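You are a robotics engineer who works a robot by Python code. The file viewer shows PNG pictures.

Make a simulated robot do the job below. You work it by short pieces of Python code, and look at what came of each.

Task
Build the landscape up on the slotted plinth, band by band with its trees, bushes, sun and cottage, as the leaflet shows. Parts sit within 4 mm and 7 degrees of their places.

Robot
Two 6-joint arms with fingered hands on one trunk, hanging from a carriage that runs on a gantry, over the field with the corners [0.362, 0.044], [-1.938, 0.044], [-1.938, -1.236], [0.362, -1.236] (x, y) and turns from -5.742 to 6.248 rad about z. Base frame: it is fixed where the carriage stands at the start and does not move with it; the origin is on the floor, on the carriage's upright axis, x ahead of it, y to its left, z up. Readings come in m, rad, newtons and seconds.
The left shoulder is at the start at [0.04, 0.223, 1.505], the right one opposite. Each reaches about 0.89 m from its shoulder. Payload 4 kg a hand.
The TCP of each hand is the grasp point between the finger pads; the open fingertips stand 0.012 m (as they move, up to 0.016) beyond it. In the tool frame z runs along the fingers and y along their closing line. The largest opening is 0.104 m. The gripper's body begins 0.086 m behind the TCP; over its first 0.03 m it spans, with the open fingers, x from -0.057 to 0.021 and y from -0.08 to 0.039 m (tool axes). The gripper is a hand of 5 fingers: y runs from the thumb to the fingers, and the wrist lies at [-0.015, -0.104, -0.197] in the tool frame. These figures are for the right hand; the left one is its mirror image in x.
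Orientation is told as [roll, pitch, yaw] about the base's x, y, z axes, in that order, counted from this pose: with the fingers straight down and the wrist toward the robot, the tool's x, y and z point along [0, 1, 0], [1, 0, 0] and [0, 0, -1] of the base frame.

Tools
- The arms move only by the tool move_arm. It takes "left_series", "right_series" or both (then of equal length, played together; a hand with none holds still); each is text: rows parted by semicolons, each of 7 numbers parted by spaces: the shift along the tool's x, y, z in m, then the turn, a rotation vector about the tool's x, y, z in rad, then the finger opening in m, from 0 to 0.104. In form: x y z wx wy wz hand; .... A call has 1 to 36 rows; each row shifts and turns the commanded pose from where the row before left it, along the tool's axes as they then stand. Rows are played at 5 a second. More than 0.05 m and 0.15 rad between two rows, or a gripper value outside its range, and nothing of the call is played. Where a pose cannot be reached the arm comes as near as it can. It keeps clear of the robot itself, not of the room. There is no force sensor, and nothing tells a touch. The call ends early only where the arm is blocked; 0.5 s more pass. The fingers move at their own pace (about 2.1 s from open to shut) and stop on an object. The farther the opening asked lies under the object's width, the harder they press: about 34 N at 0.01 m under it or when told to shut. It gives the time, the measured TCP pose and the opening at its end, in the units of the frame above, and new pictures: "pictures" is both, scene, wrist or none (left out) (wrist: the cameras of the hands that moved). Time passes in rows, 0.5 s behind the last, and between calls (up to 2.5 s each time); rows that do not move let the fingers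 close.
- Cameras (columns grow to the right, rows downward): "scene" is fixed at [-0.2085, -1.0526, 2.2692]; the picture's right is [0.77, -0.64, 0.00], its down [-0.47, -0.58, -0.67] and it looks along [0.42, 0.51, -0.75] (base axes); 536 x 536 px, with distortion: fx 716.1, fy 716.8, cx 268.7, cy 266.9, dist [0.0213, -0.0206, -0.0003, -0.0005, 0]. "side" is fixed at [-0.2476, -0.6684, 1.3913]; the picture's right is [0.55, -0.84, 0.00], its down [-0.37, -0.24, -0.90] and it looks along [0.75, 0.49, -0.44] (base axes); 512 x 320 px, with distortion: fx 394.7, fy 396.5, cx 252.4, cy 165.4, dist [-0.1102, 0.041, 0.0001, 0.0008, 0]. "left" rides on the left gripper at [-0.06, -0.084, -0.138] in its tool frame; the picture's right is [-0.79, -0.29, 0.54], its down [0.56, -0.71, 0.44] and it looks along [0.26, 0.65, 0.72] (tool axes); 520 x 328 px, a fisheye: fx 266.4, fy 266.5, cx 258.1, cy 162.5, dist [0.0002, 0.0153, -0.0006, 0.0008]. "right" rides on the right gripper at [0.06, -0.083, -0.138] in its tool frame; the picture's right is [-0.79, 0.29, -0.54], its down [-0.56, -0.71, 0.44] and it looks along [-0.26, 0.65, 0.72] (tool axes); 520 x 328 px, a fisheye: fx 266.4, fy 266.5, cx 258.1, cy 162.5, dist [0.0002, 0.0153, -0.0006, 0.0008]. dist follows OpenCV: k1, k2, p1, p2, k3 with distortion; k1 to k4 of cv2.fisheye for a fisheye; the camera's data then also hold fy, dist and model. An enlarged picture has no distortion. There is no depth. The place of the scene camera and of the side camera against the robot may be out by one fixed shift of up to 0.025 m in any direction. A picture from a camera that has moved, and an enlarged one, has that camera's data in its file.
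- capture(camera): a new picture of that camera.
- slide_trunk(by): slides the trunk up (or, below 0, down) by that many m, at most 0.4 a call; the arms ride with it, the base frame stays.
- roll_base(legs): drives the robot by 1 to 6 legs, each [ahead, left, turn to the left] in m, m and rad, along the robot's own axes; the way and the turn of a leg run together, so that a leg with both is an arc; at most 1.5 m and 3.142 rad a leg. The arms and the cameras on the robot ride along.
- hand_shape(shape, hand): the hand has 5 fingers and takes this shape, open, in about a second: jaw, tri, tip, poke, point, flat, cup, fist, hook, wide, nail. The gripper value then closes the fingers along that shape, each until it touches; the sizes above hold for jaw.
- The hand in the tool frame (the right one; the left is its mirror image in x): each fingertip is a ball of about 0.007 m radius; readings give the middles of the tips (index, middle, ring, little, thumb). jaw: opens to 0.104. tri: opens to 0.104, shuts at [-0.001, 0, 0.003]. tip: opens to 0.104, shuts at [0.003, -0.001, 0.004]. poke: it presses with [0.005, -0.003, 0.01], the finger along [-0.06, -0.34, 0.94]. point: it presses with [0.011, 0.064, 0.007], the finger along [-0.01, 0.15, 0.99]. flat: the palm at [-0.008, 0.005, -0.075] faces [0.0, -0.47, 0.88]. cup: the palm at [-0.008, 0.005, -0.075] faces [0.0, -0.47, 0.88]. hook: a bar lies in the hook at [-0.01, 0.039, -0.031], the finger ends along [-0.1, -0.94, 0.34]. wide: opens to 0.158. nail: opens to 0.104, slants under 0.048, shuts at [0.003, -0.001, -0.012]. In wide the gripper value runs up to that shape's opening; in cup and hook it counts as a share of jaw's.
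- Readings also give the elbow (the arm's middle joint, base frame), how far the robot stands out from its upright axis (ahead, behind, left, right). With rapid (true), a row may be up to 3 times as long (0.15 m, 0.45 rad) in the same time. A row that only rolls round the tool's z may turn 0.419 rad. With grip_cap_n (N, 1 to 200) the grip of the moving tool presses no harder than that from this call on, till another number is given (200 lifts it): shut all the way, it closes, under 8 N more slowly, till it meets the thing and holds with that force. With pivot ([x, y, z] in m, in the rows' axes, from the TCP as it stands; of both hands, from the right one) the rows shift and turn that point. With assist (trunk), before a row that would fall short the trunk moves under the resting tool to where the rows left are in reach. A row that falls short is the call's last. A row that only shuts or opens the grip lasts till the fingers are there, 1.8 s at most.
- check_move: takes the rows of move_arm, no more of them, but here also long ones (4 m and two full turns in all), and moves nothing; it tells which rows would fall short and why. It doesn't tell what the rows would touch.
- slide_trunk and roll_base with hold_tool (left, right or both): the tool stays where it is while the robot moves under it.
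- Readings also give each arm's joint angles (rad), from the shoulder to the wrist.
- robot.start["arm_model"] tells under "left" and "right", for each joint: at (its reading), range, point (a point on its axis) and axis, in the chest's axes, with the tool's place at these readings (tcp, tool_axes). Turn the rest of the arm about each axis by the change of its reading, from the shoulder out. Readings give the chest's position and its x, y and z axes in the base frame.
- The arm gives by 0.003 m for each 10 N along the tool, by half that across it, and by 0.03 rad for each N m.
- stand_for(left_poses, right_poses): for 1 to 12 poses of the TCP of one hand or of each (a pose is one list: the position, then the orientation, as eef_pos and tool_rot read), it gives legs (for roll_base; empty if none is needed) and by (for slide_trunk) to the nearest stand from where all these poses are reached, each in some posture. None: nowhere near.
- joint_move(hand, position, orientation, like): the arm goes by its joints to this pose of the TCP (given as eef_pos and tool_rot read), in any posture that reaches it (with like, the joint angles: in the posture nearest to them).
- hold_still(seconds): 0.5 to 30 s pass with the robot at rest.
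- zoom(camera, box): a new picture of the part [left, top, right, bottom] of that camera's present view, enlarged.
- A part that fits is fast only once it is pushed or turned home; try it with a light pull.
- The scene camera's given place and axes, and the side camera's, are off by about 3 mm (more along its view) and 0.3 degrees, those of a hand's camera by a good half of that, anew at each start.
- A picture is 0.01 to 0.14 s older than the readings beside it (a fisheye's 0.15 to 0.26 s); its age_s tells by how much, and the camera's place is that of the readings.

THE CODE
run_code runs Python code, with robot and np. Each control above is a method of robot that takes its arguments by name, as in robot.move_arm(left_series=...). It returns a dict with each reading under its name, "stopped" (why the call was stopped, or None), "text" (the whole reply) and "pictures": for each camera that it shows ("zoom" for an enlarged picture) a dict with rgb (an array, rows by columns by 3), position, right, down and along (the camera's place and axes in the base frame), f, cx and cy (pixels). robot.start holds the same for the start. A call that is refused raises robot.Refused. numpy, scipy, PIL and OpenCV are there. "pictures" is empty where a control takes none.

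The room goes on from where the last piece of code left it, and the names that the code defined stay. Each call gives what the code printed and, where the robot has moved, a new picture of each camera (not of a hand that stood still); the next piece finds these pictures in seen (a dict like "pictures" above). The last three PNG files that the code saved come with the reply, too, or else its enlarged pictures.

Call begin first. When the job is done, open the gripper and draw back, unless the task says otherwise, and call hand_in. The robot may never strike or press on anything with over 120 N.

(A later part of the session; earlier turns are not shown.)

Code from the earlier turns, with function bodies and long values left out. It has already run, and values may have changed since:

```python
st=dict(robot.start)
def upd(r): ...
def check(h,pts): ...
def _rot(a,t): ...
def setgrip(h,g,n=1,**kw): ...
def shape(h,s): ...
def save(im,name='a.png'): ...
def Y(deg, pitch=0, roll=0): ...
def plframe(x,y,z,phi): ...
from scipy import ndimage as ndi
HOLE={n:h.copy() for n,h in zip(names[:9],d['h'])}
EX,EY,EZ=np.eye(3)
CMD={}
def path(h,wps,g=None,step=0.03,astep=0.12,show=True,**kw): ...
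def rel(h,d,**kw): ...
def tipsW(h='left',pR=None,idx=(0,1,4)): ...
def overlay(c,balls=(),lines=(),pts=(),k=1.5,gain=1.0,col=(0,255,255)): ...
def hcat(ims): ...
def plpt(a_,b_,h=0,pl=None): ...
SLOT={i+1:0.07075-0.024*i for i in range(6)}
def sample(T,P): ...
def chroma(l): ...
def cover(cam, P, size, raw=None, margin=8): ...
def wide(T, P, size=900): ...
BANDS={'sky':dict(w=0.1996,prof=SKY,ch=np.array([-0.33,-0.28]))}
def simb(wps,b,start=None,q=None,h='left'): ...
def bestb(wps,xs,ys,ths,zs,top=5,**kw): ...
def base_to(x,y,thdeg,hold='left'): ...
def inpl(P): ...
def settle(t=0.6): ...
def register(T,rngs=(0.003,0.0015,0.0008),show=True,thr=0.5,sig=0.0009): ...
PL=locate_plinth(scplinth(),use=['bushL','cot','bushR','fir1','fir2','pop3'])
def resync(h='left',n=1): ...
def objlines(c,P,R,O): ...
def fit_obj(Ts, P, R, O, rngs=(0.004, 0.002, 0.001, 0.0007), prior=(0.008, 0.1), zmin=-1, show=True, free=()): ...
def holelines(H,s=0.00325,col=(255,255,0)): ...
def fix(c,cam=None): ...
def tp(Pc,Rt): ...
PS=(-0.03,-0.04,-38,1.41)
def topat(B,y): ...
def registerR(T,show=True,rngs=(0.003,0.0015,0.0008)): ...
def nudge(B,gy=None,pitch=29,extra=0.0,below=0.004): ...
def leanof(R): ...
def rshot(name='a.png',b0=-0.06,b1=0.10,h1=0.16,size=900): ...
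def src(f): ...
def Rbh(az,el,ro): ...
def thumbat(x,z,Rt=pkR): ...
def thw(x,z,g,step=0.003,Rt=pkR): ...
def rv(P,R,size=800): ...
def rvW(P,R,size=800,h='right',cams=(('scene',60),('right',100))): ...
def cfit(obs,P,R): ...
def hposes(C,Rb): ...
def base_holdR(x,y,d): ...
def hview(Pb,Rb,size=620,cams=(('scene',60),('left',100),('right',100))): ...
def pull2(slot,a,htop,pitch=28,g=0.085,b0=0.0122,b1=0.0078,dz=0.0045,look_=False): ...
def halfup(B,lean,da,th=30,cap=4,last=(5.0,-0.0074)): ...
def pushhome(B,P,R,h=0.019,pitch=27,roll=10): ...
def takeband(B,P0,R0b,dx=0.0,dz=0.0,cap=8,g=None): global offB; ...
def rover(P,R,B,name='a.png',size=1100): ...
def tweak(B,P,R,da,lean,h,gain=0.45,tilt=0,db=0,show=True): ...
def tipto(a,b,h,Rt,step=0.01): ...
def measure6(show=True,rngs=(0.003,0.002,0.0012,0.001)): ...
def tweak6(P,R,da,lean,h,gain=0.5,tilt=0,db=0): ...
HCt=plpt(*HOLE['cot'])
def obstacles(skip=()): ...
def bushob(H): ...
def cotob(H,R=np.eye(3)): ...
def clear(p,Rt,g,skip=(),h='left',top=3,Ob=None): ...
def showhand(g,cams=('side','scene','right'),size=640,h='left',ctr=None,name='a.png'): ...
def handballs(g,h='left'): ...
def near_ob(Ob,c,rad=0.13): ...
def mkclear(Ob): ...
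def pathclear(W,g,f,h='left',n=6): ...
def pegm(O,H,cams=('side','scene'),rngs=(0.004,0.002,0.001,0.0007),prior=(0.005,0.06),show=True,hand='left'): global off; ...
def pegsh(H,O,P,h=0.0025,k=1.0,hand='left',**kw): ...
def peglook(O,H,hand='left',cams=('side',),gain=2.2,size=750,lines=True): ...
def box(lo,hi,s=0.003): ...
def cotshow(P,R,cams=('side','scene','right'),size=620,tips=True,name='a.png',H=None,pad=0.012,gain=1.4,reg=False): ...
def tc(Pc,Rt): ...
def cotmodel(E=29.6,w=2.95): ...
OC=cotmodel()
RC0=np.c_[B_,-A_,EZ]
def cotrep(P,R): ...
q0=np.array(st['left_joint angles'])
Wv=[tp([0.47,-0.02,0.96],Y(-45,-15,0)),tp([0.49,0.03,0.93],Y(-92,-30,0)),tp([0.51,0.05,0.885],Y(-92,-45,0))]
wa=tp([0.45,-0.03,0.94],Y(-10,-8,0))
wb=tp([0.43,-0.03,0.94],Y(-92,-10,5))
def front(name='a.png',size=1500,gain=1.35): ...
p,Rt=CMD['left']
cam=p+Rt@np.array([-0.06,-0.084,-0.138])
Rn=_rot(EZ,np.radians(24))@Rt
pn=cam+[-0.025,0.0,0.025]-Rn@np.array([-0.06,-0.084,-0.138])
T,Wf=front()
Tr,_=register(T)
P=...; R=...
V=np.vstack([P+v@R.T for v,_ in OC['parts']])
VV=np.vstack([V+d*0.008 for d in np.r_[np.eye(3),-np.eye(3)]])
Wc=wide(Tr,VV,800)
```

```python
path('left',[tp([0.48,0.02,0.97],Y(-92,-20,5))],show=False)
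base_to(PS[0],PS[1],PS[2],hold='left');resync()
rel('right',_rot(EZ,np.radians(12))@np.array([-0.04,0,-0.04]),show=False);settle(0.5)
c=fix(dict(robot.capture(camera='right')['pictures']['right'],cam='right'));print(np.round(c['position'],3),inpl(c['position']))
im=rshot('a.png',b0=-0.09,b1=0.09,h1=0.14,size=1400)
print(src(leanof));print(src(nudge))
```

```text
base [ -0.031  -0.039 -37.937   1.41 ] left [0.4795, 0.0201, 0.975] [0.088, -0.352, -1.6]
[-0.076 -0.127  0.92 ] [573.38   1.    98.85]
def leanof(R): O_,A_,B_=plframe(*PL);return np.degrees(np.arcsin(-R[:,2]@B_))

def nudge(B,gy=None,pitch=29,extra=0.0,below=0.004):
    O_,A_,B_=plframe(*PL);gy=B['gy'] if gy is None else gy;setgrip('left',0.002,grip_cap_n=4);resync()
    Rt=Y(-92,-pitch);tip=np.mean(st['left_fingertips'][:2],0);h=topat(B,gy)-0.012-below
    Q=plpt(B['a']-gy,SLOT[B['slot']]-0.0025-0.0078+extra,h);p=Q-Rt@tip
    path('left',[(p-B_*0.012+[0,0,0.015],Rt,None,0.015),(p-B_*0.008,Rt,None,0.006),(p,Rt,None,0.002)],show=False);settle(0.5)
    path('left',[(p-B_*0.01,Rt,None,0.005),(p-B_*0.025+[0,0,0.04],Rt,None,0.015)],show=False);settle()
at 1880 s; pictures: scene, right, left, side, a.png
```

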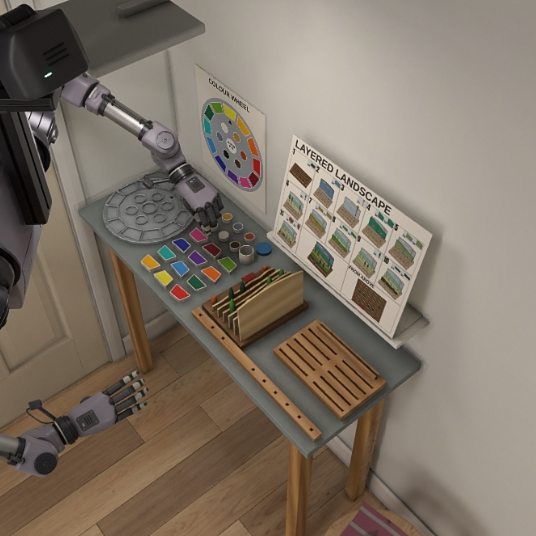

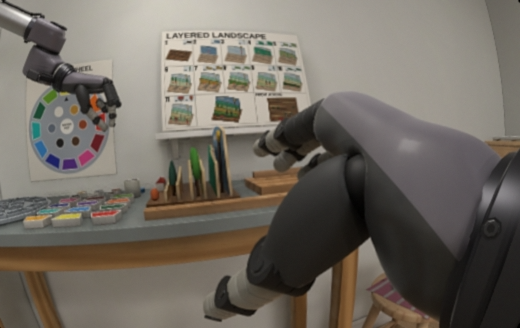

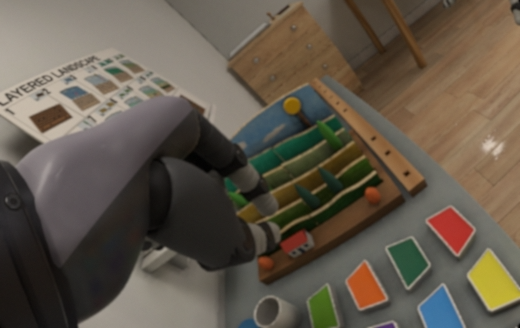

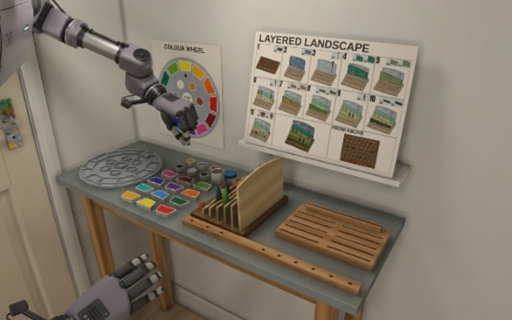

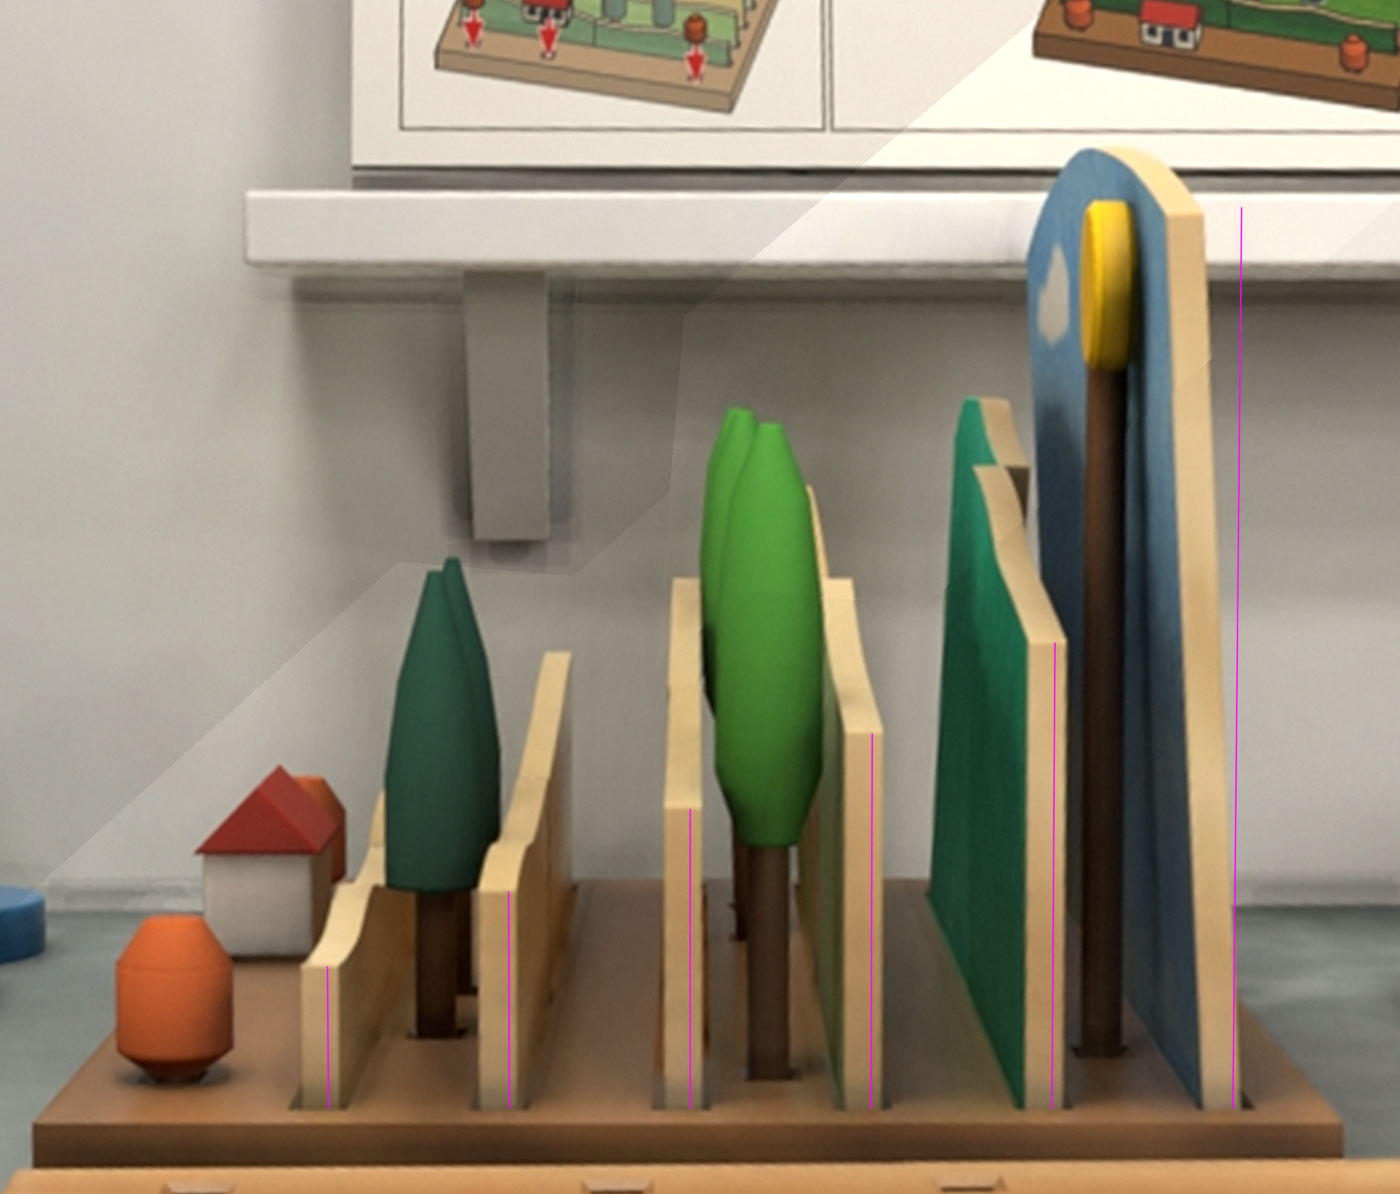

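```python
shape('left','point');settle(0.5);resync();TIPP=np.array(st['left_fingertips'][0]);print(TIPP)
O_,A_,B_=plframe(*PL);RtP=Y(-92,-4,4)
def tipat(a,b,h,step=0.01,Rt=None):
    Rt=RtP if Rt is None else Rt;return (plpt(a,b,h)-Rt@TIPP,Rt,None,step)
Bs=BANDS['sky'];aS=0.025;hS=topat(Bs,Bs['a']-aS)-0.012;print(hS,Bs['a'],Bs['w'])
W=[tipat(aS,0.02,0.175,0.02),tipat(aS,0.0643,hS+0.03,0.01),tipat(aS,0.0643,hS+0.012,0.004)];print(check('left',[w[:2] for w in W]))
path('left',W,show=False);settle(0.5)
def tipnow(): return inpl(tipsW('left',idx=(0,))[0])
print(np.round(tipnow(),1))
def rzoom(a,b,h,half=0.022,size=700,lines=()):
    G=np.array([plpt(a,b+d,h+e) for d in(-half,half) for e in(-half,half)]);T=cover('right',G,60)
    return overlay(wide(T,G,size),lines=list(lines),k=1,gain=1.3)
save(rzoom(aS,0.066,hS,size=900))
```

```text
[-0.0113  0.0632  0.0002]
0.1316960941412118 0.0 0.1997
every row is in reach
left fingertips at the last pose, as now bent (base frame): [[0.471, -0.207, 0.964], [0.491, -0.134, 1.017], [0.506, -0.132, 1.024], [0.522, -0.13, 1.029], [0.463, -0.173, 0.988]]
[ 23.2  62.9 143.8]
at 1886 s; pictures: scene, left, side, a.png
```

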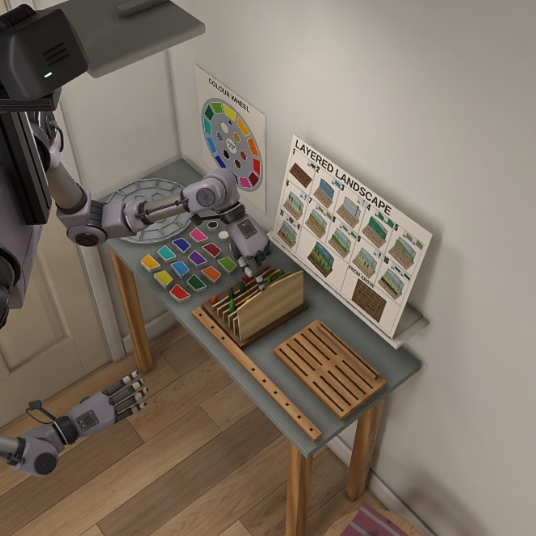

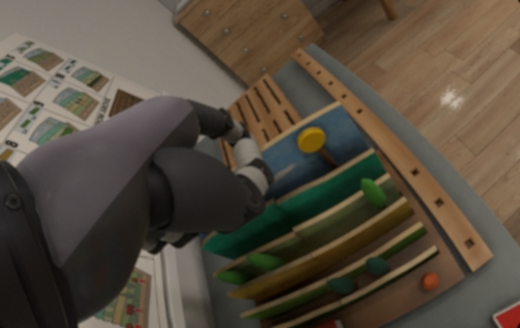

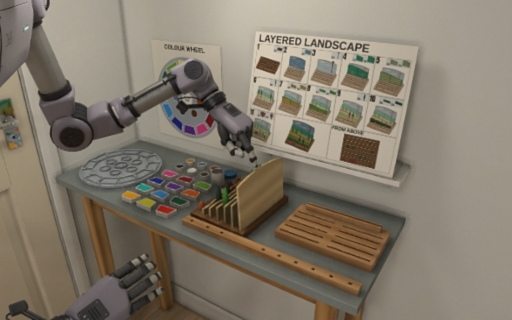

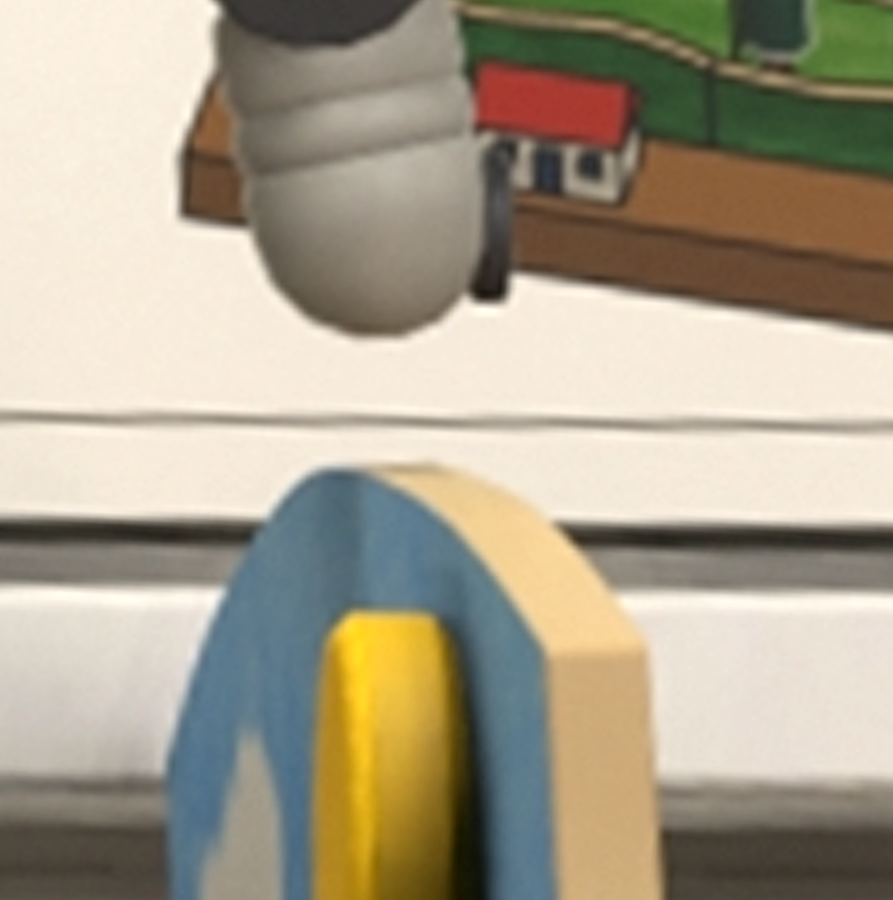

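```python
rel('left',B_*0.003+[0,0,-0.003],step=0.002,show=False);rel('left',[0,0,-0.004],step=0.0015,show=False);settle(0.5);print(np.round(tipnow(),1))
save(rzoom(aS,0.066,hS,size=900))
```

```text
[ 24.3  67.7 136.4]
at 1889 s; pictures: scene, left, side, a.png
```

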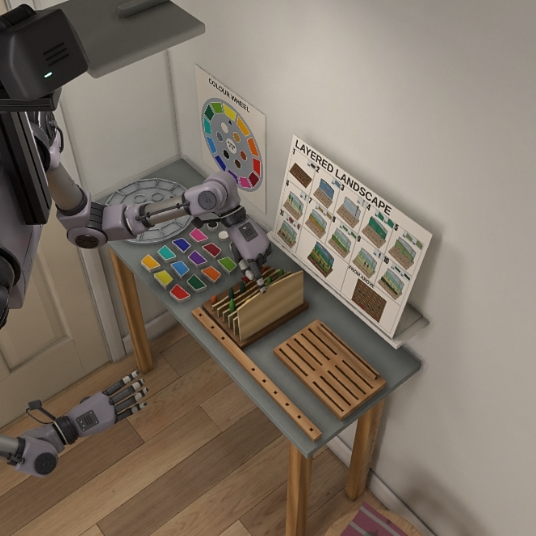

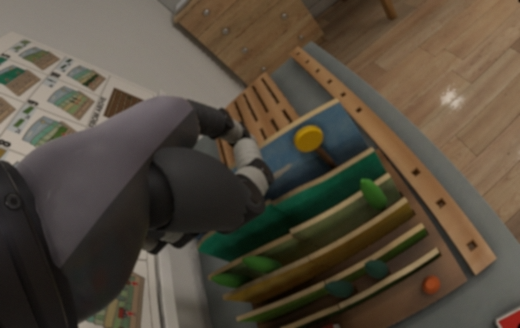

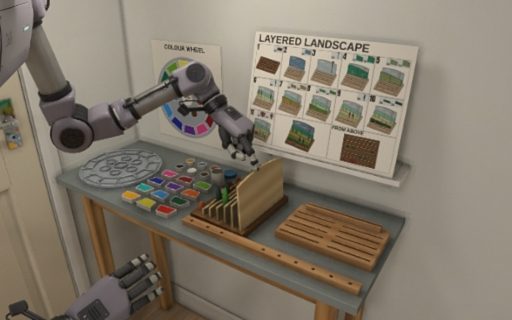

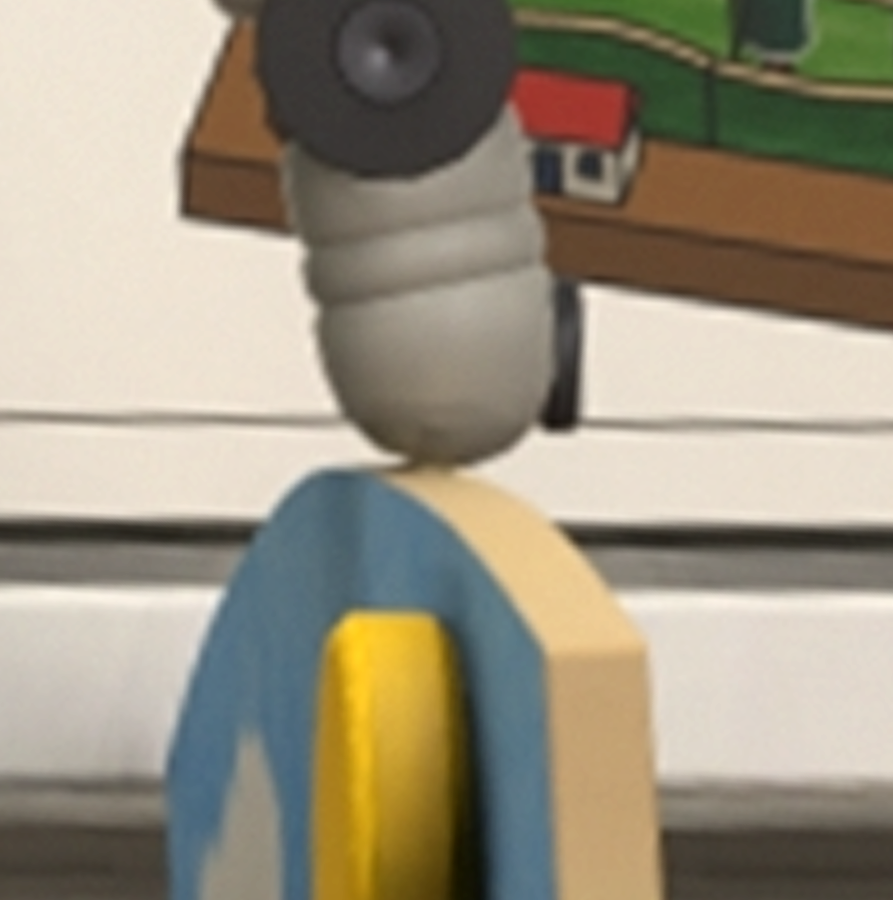

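```python
def rlean(slot,hs,a=0.1,show=False):
    bb=SLOT[slot];G=np.array([plpt(a,bb+d,h_) for d in(-0.015,0.015) for h_ in(-0.005,max(hs)+0.005)]);T=cover('right',G,87);out=[]
    bs=np.arange(-0.011,0.0111,0.0001)
    for h_ in hs:
        X=np.array([[plpt(a,bb+d,h_+e) for d in bs] for e in(-0.001,0,0.001)]);C=np.nanmean(sample(T,X),0);ch=chroma(C)
        wood=(np.abs(ch[:,0]-0.2)<0.13)&(np.abs(ch[:,1]-0.36)<0.17)&(C.mean(1)>np.log(70));lab,n=ndi.label(wood)
        if n==0: out.append(np.nan);continue
        i=1+np.argmax(ndi.sum(wood,lab,range(1,n+1)));k=np.where(lab==i)[0];out.append((round(bs[k[0]]*1000,1),round(bs[k[-1]]*1000,1)))
    return out
print(rlean(1,[0.01,0.05,0.11]))
rel('left',[0,0,-0.0013],step=0.001,show=False);rel('left',B_*0.005,step=0.001,show=False);settle(0.5);print(np.round(tipnow(),1))
print(rlean(1,[0.01,0.05,0.11]))
save(hcat([rzoom(aS,0.066,hS,size=800),rshot(None,b0=0.02,b1=0.09,h1=0.145,size=900)]))
```

```text
[(np.float64(-3.2), np.float64(2.0)), (np.float64(-5.4), np.float64(-0.5)), (np.float64(-8.2), np.float64(-3.1))]
[ 23.8  70.8 136.1]
[(np.float64(-2.6), np.float64(2.8)), (np.float64(-3.4), np.float64(1.4)), (np.float64(-4.4), np.float64(0.8))]
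at 1891 s; pictures: scene, left, side, a.png
```

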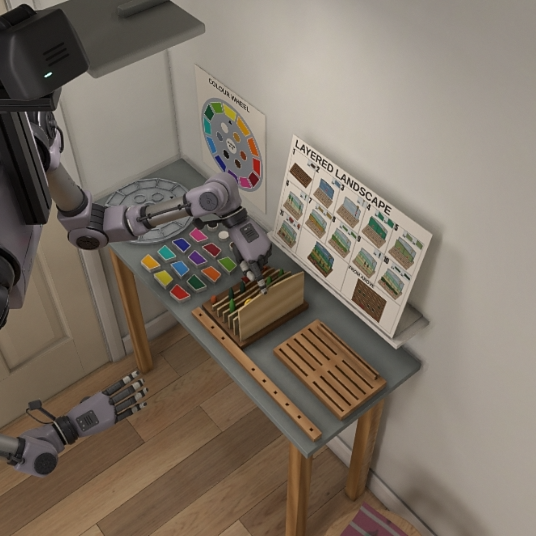

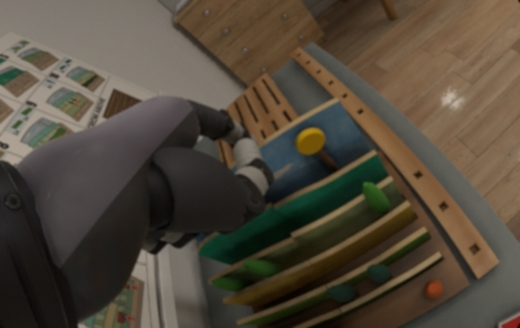

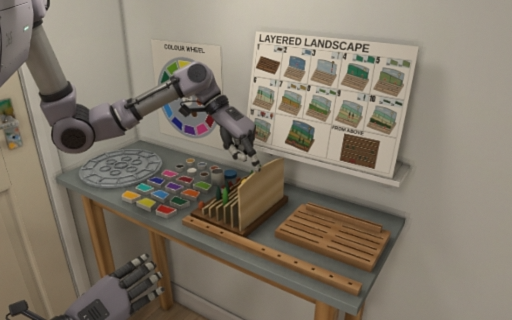

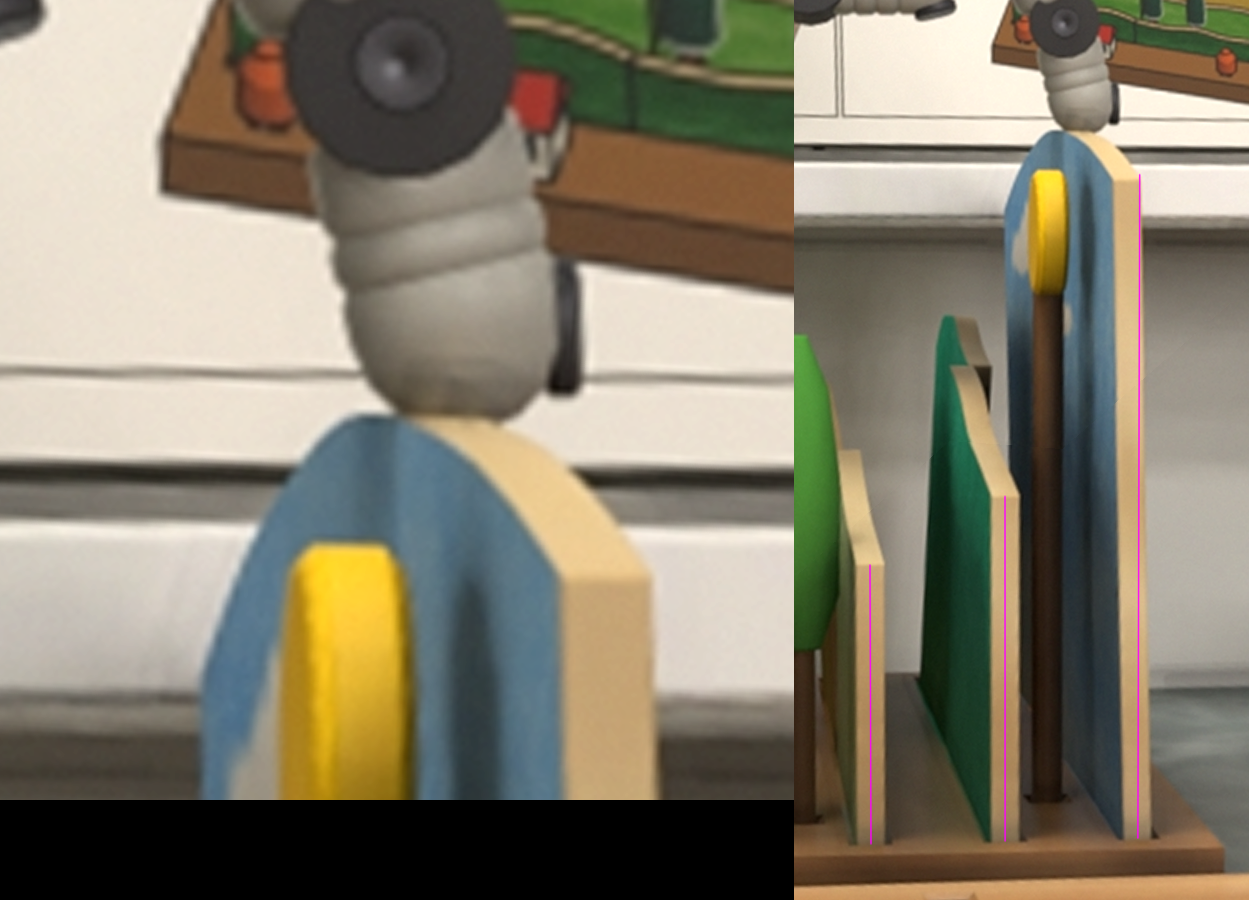

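```python
def mid(o): return [round(float(np.mean(v)),1) for v in o]
rel('left',B_*0.002,step=0.001,show=False);settle(0.5);print(np.round(tipnow(),1),mid(rlean(1,[0.01,0.05,0.11])))
rel('left',[0,0,0.004],step=0.001,show=False);rel('left',[0,0,0.012],step=0.004,show=False);settle(1.5);print(mid(rlean(1,[0.01,0.05,0.11])))
rshot('a.png',b0=-0.02,b1=0.09,h1=0.145,size=1000)
```

```text
[ 24.1  72.9 135. ] [0.1, -0.8, -1.2]
[-0.5, -2.9, -5.6]
at 1897 s; pictures: scene, left, side, a.png
```

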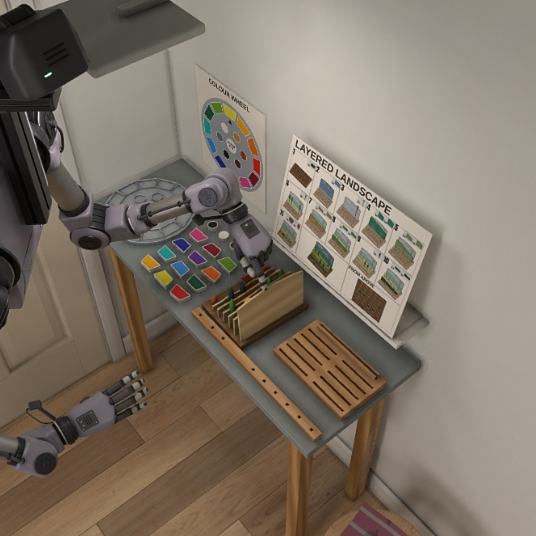

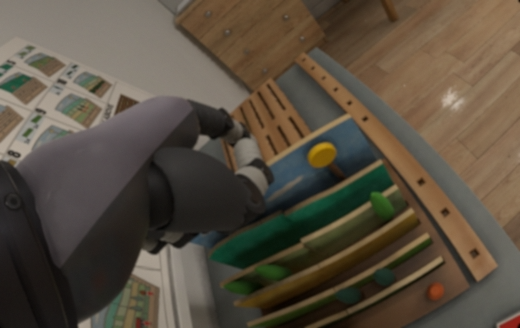

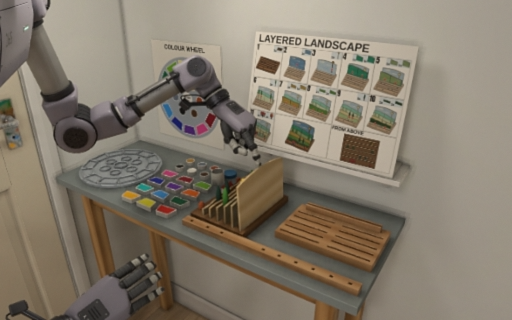

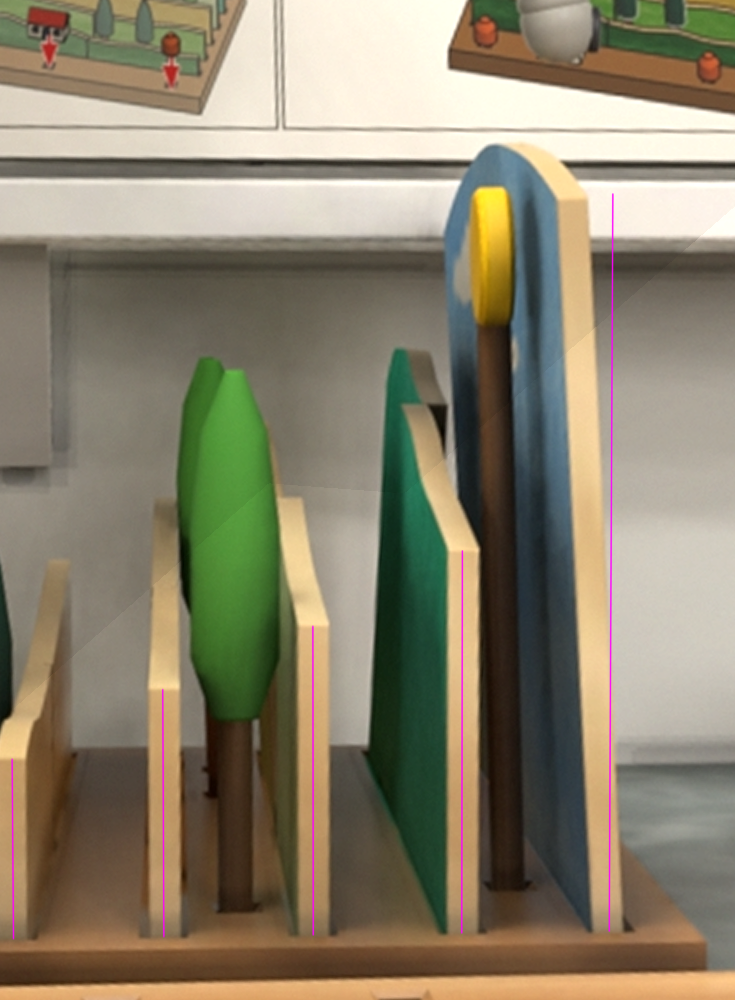

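```python
def tipgo(a,b,h,n=2,step=0.002):
    for i in range(n):
        t=tipnow();d=np.array([a,b,h])-t
        if np.linalg.norm(d*[0.3,1,1])<0.5: break
        k=1 if i==0 else 0.7;rel('left',(A_*d[0]+B_*d[1]+np.array(EZ)*d[2])/1000*k,step=step,show=False);settle(0.5)
    return np.round(tipnow(),1)
print('ref teal',mid(rlean(2,[0.01,0.03,0.055])),'pale',mid(rlean(3,[0.01,0.045])))
print(tipgo(24,67.0,140,step=0.003));rel('left',[0,0,-0.0045],step=0.001,show=False);settle(0.5);print(np.round(tipnow(),1),mid(rlean(1,[0.01,0.05,0.11])))
for i in range(4):
    m=mid(rlean(1,[0.01,0.11]));e=(m[0]-m[1])*1.35
    if abs(e)<0.5: break
    rel('left',B_*e/1000*0.9,step=0.001,show=False);settle(0.5);print(np.round(tipnow(),1),mid(rlean(1,[0.01,0.05,0.11])))
save(hcat([rzoom(aS,0.066,hS,size=800),rshot(None,b0=0.02,b1=0.09,h1=0.145,size=900)]))
```

```text
ref teal [0.2, 0.2, 0.4] pale [0.0, -0.1]
[ 23.5  65.2 140.5]
[ 25.5  68.4 136.6] [-0.5, -2.9, -5.6]
[ 25.   73.6 135.7] [-0.6, -2.9, -5.6]
[ 25.   79.4 136.2] [-0.5, -2.9, -5.6]
[ 24.2  86.6 134. ] [-0.5, -2.9, -5.6]
[ 25.9  94.4 135.2] [-0.5, -2.8, -5.5]
at 1910 s; pictures: scene, left, side, a.png
```

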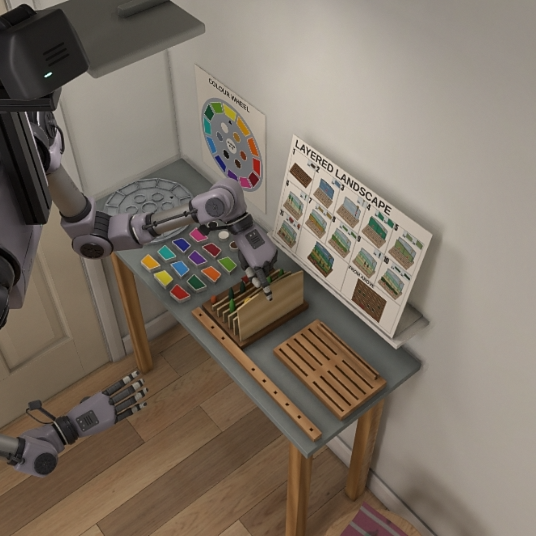

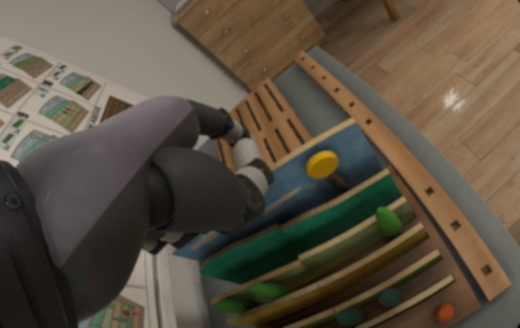

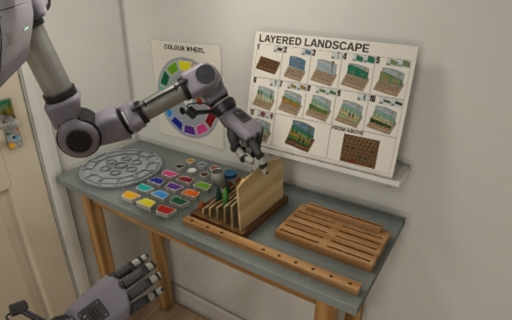

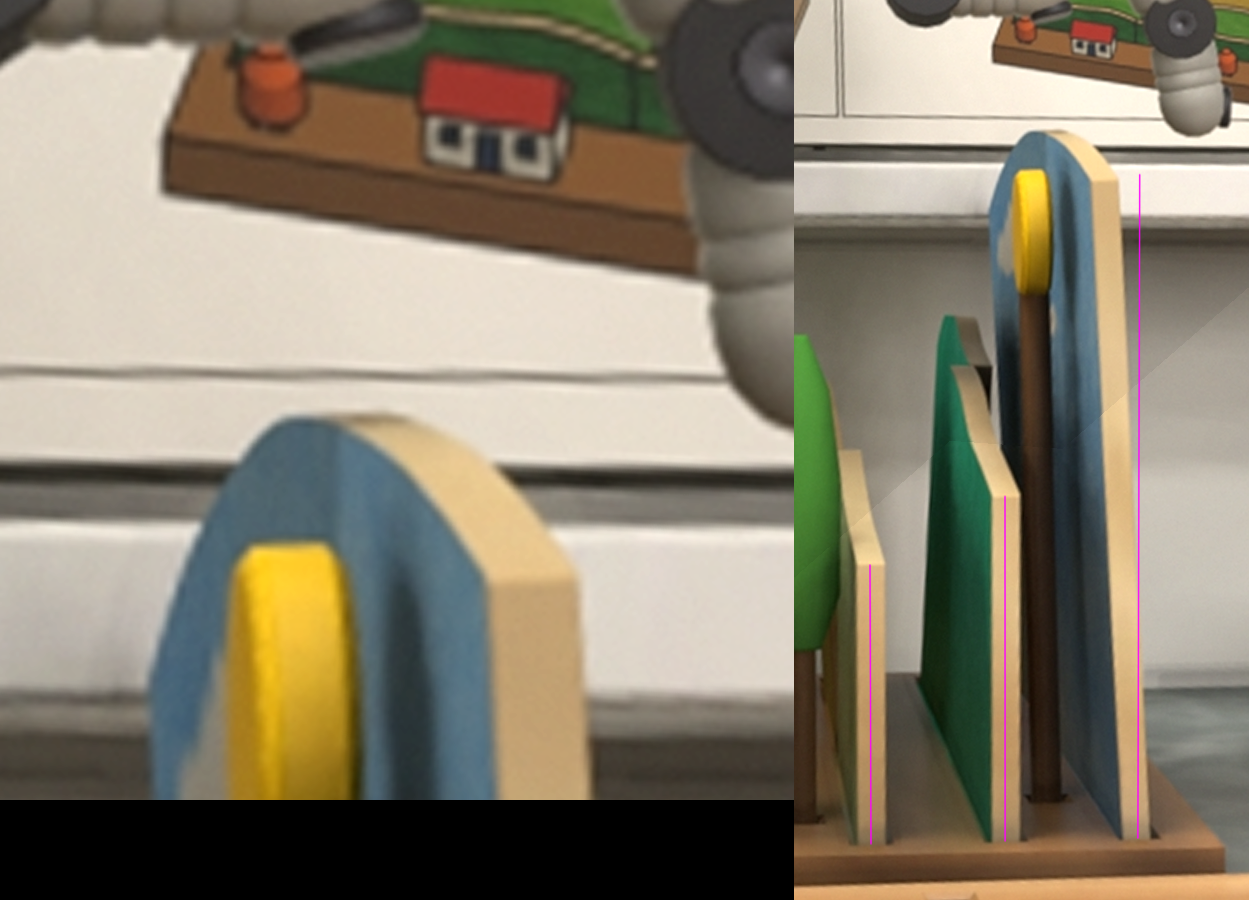

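```python
rel('left',[0,0,0.007],step=0.003,show=False);rel('left',-B_*0.03,step=0.006,show=False);settle(0.5)
print(tipgo(24,66.3,140,step=0.002))
t=tipnow();rel('left',[0,0,(134.2-t[2])/1000],step=0.001,show=False);settle(0.5);print(np.round(tipnow(),1),mid(rlean(1,[0.01,0.05,0.11])))
save(hcat([rzoom(aS,0.066,hS,size=800),rshot(None,b0=0.02,b1=0.09,h1=0.145,size=900)]))
```

```text
[ 25.   66.  139.8]
[ 26.3  64.7 134.6] [0.7, -2.5, -4.5]
at 1917 s; pictures: scene, left, side, a.png
```

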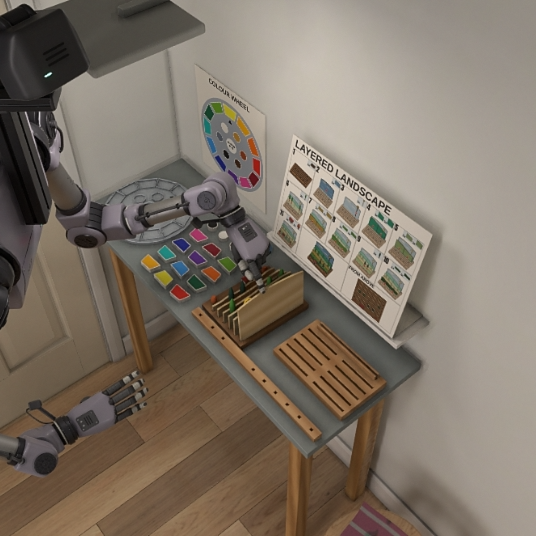

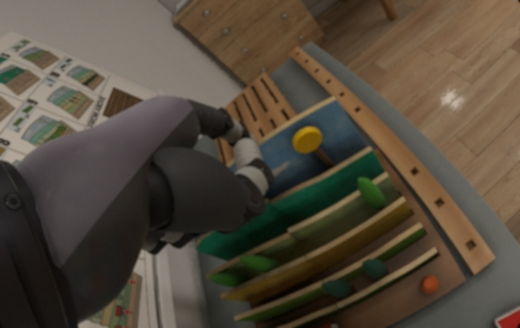

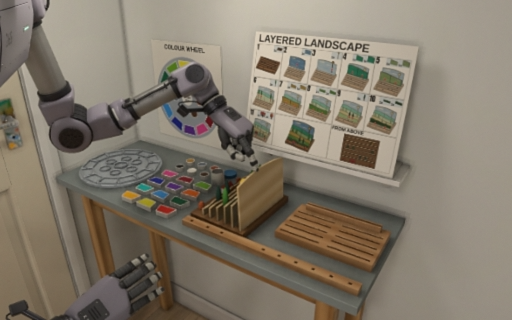

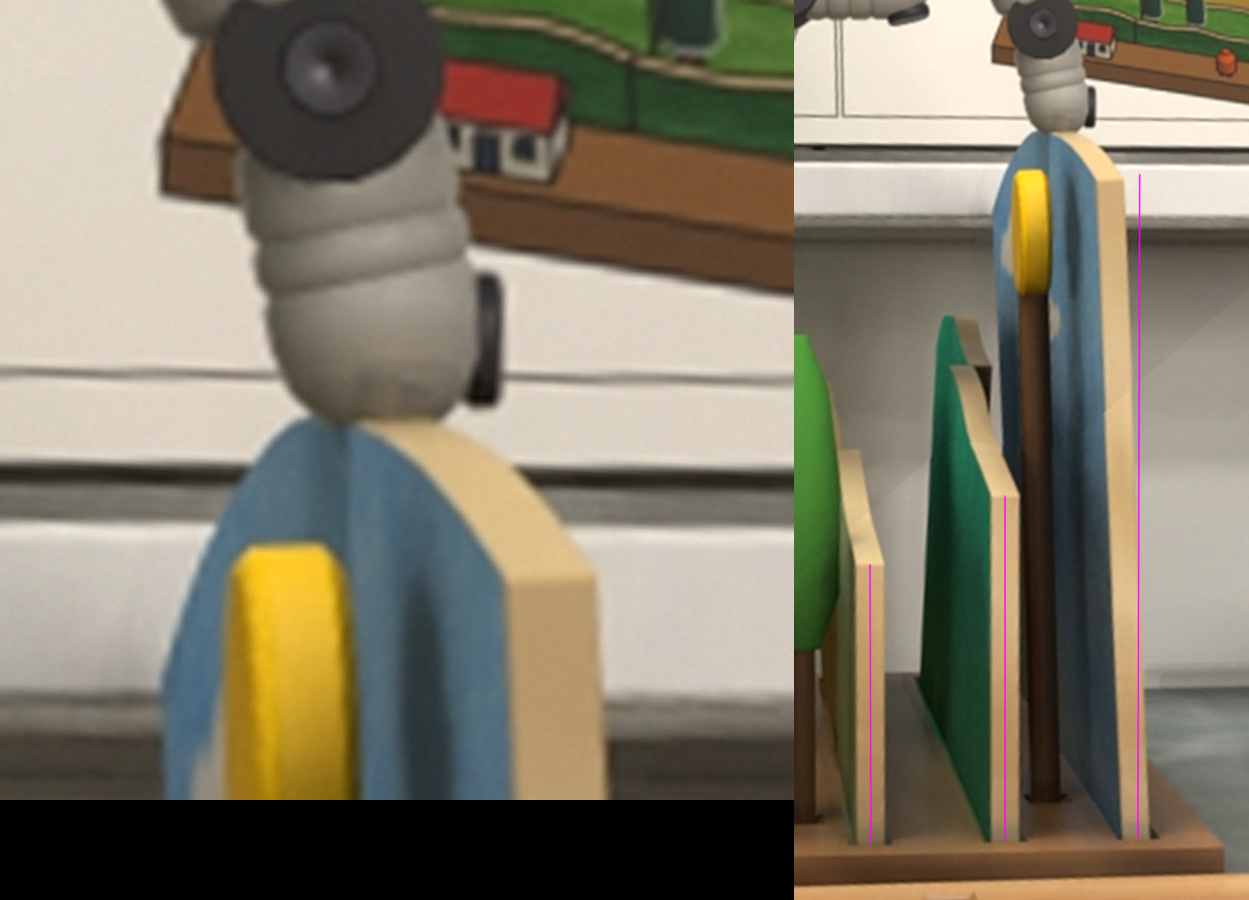

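```python
def skyb(): return mid(rlean(1,[0.11]))[0]
rel('left',[0,0,-0.0005],step=0.001,show=False);m=skyb()
for i in range(4):
    e=(0.4-m)*1.15
    if abs(e)<0.5: break
    rel('left',B_*min(e,4)/1000*0.9,step=0.001,show=False);settle(0.5);m1=skyb();print(np.round(tipnow(),1),m1)
    if abs(e)>2 and abs(m1-m)<0.3: print('not following');break
    m=m1
print(mid(rlean(1,[0.01,0.05,0.11])))
if abs(m-0.4)<0.9:
    for i in range(6):
        rel('left',[0,0,0.0006],step=0.0003,show=False);print(np.round(tipnow(),1),skyb())
save(hcat([rzoom(aS,0.066,hS,size=800),rshot(None,b0=0.02,b1=0.09,h1=0.145,size=900)]))
```

```text
[ 24.7  69.8 134.9] -1.2
[ 25.   70.4 134.6] -0.1
[ 24.8  70.8 134.6] 0.2
[0.5, 0.0, 0.2]
[ 24.6  71.8 135.7] 0.2
[ 25.   70.1 136. ] -0.8
[ 23.9  71.6 135.9] 0.4
[ 25.2  71.5 134.7] 0.3
[ 23.3  71.2 135.7] -0.3
[ 24.4  71.3 136. ] -0.2
at 1925 s; pictures: scene, left, side, a.png
```

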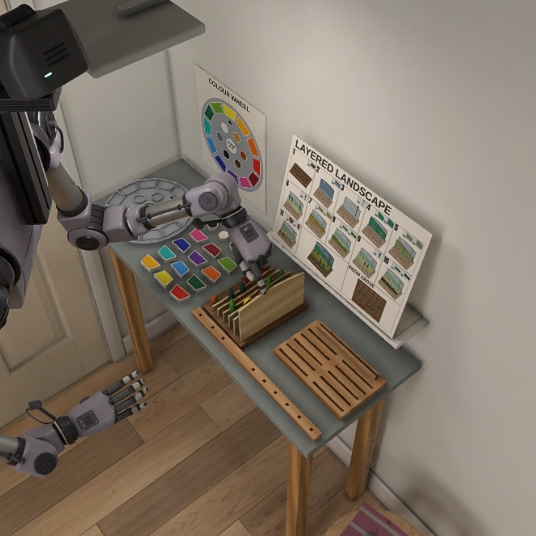

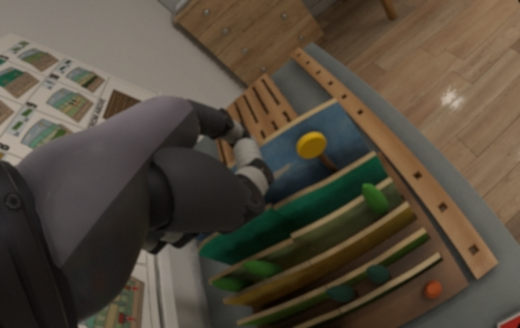

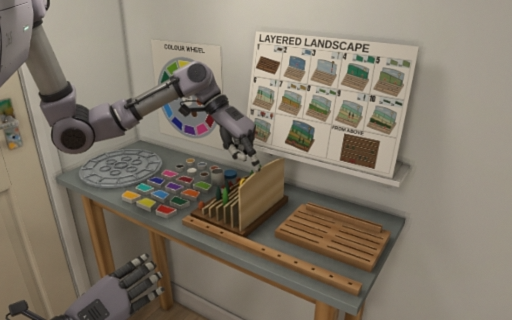

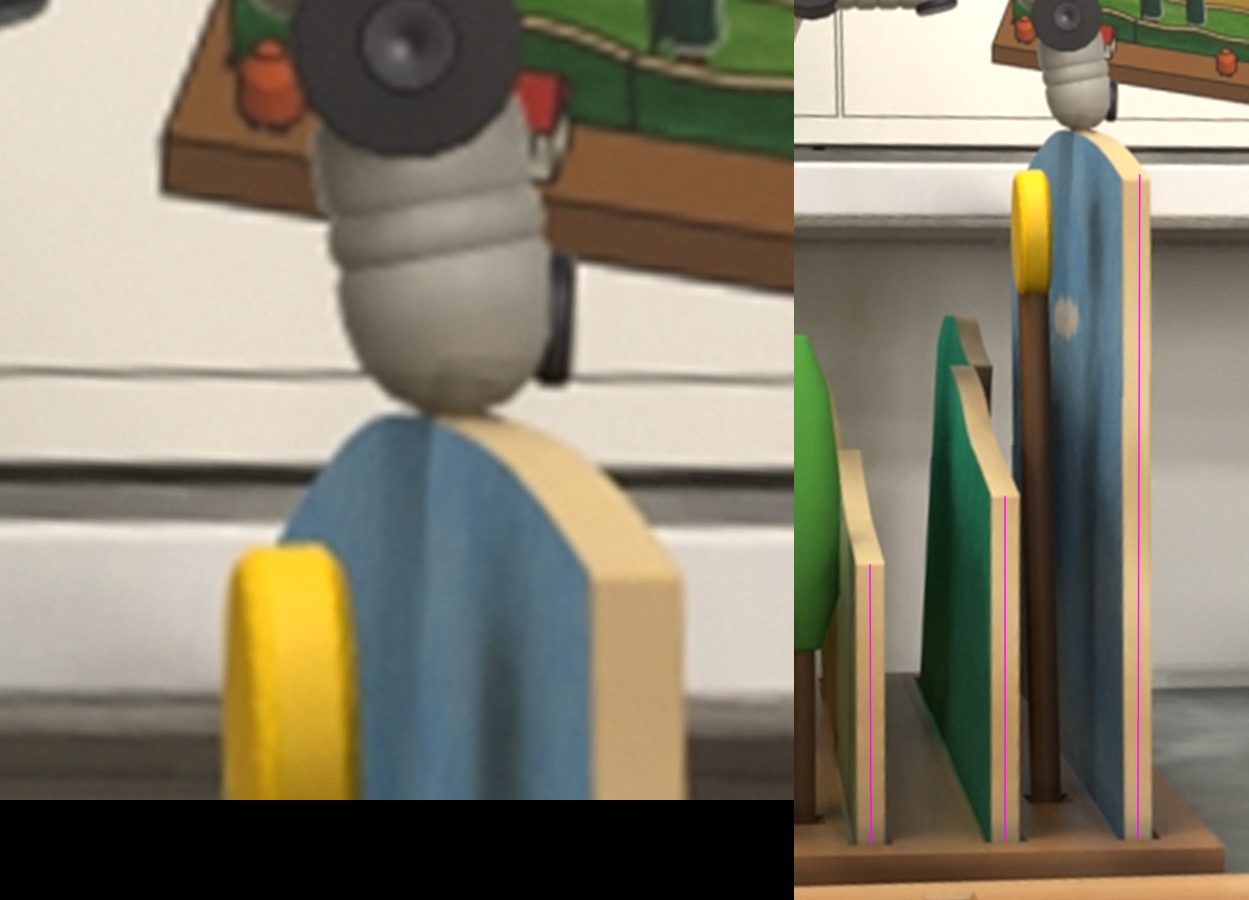

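```python
for i in range(3):
    rel('left',[0,0,0.0008],step=0.0004,show=False);print(np.round(tipnow(),1),skyb())
rel('left',[0,0,0.01],step=0.002,show=False);settle(1.0);print(skyb())
upd(robot.hold_still(seconds=5));print(mid(rlean(1,[0.01,0.05,0.11])))
rshot('a.png',b0=-0.02,b1=0.09,h1=0.145,size=1000)
```

```text
[ 24.   71.2 137.4] 0.2
[ 24.8  71.6 139.2] 0.7
[ 24.9  71.7 139.5] 0.7
0.7
[0.4, 0.2, 0.7]
at 1935 s; pictures: scene, left, side, a.png
```

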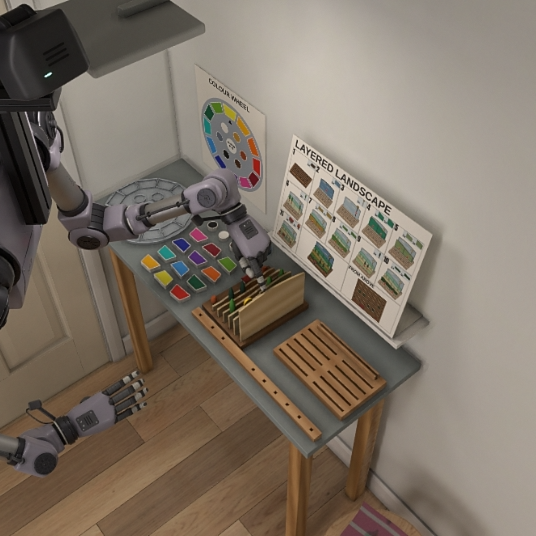

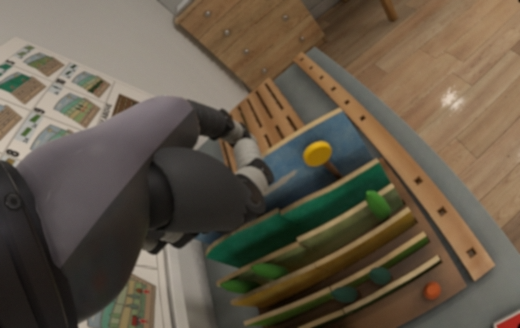

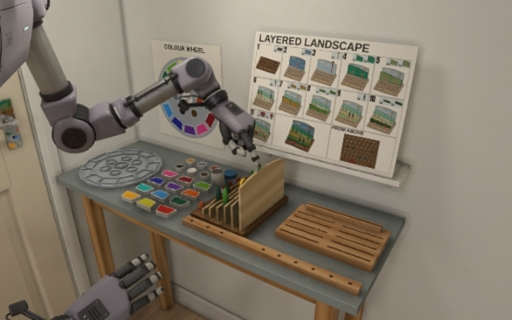

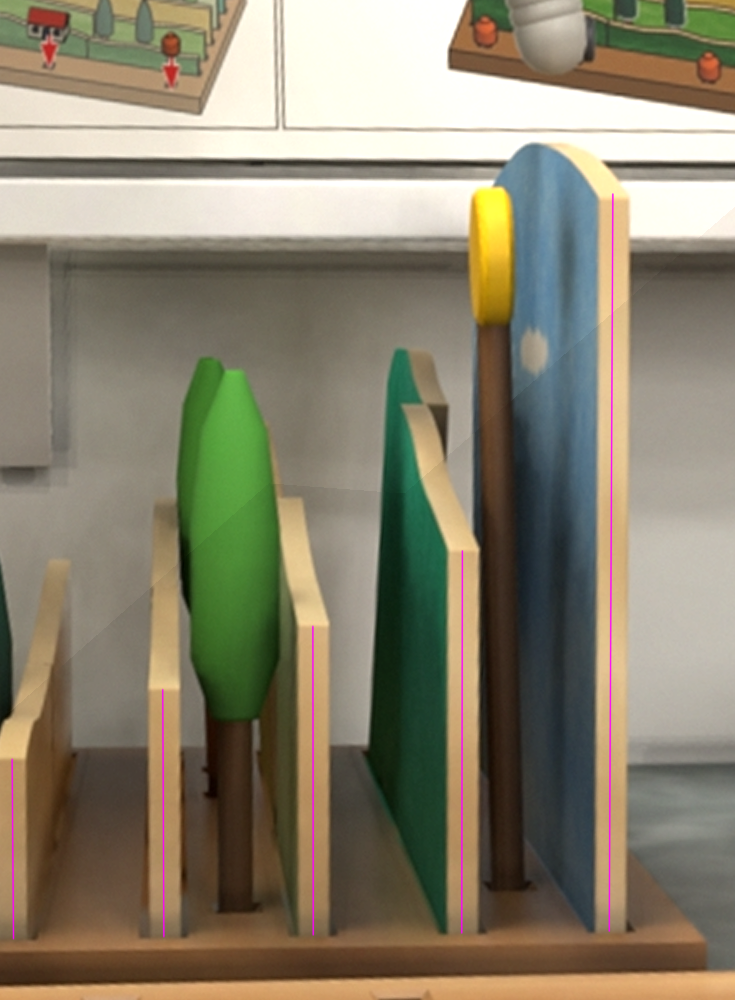

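```python
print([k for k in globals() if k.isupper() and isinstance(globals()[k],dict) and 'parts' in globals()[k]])
path('left',[tipat(0.0,0.0,0.17,0.015),tipat(-0.04,-0.06,0.13,0.015,Y(-85,-15,0))],show=False);settle(0.5);resync()
def allviews():
    G=np.array([plpt(a_,b_,h_) for a_ in(-0.11,0.11) for b_,h_ in((-0.085,0),(0.075,0.135),(0.075,0))])
    TL,_=register(cover('left',G,125),show=False);TR=registerR(cover('right',G,87),show=False)
    return TL,TR,G
TL,TR,G=allviews()
def treefit(nm,O,Ts,R0=np.eye(3)):
    H_=plpt(*HOLE[nm]);P,R=fit_obj(Ts,H_-[0,0,0.012],R0,O,rngs=(0.004,0.002,0.001,0.0007),prior=(0.0006,0.05),zmin=PL[2]+0.002,show=False)
    print(nm,'foot',np.round(inpl(P)-inpl(H_),1),'lean near/back',np.round(np.degrees(np.arcsin([R[:,2]@A_,R[:,2]@B_])),1),[len(q) for q in O['last']]);return P,R
W_=wide(TL,G,1300);save(overlay(W_,lines=[(np.array([plpt(*HOLE[n],0),plpt(*HOLE[n],h_)]),(255,0,255)) for n,h_ in(('sun',0.123),('pop1',0.09),('pop2',0.09),('pop3',0.09),('fir1',0.068),('fir2',0.068))],k=1,gain=1.3))
```

```text
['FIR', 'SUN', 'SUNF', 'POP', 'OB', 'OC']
at 1938 s; pictures: scene, left, side, a.png
```

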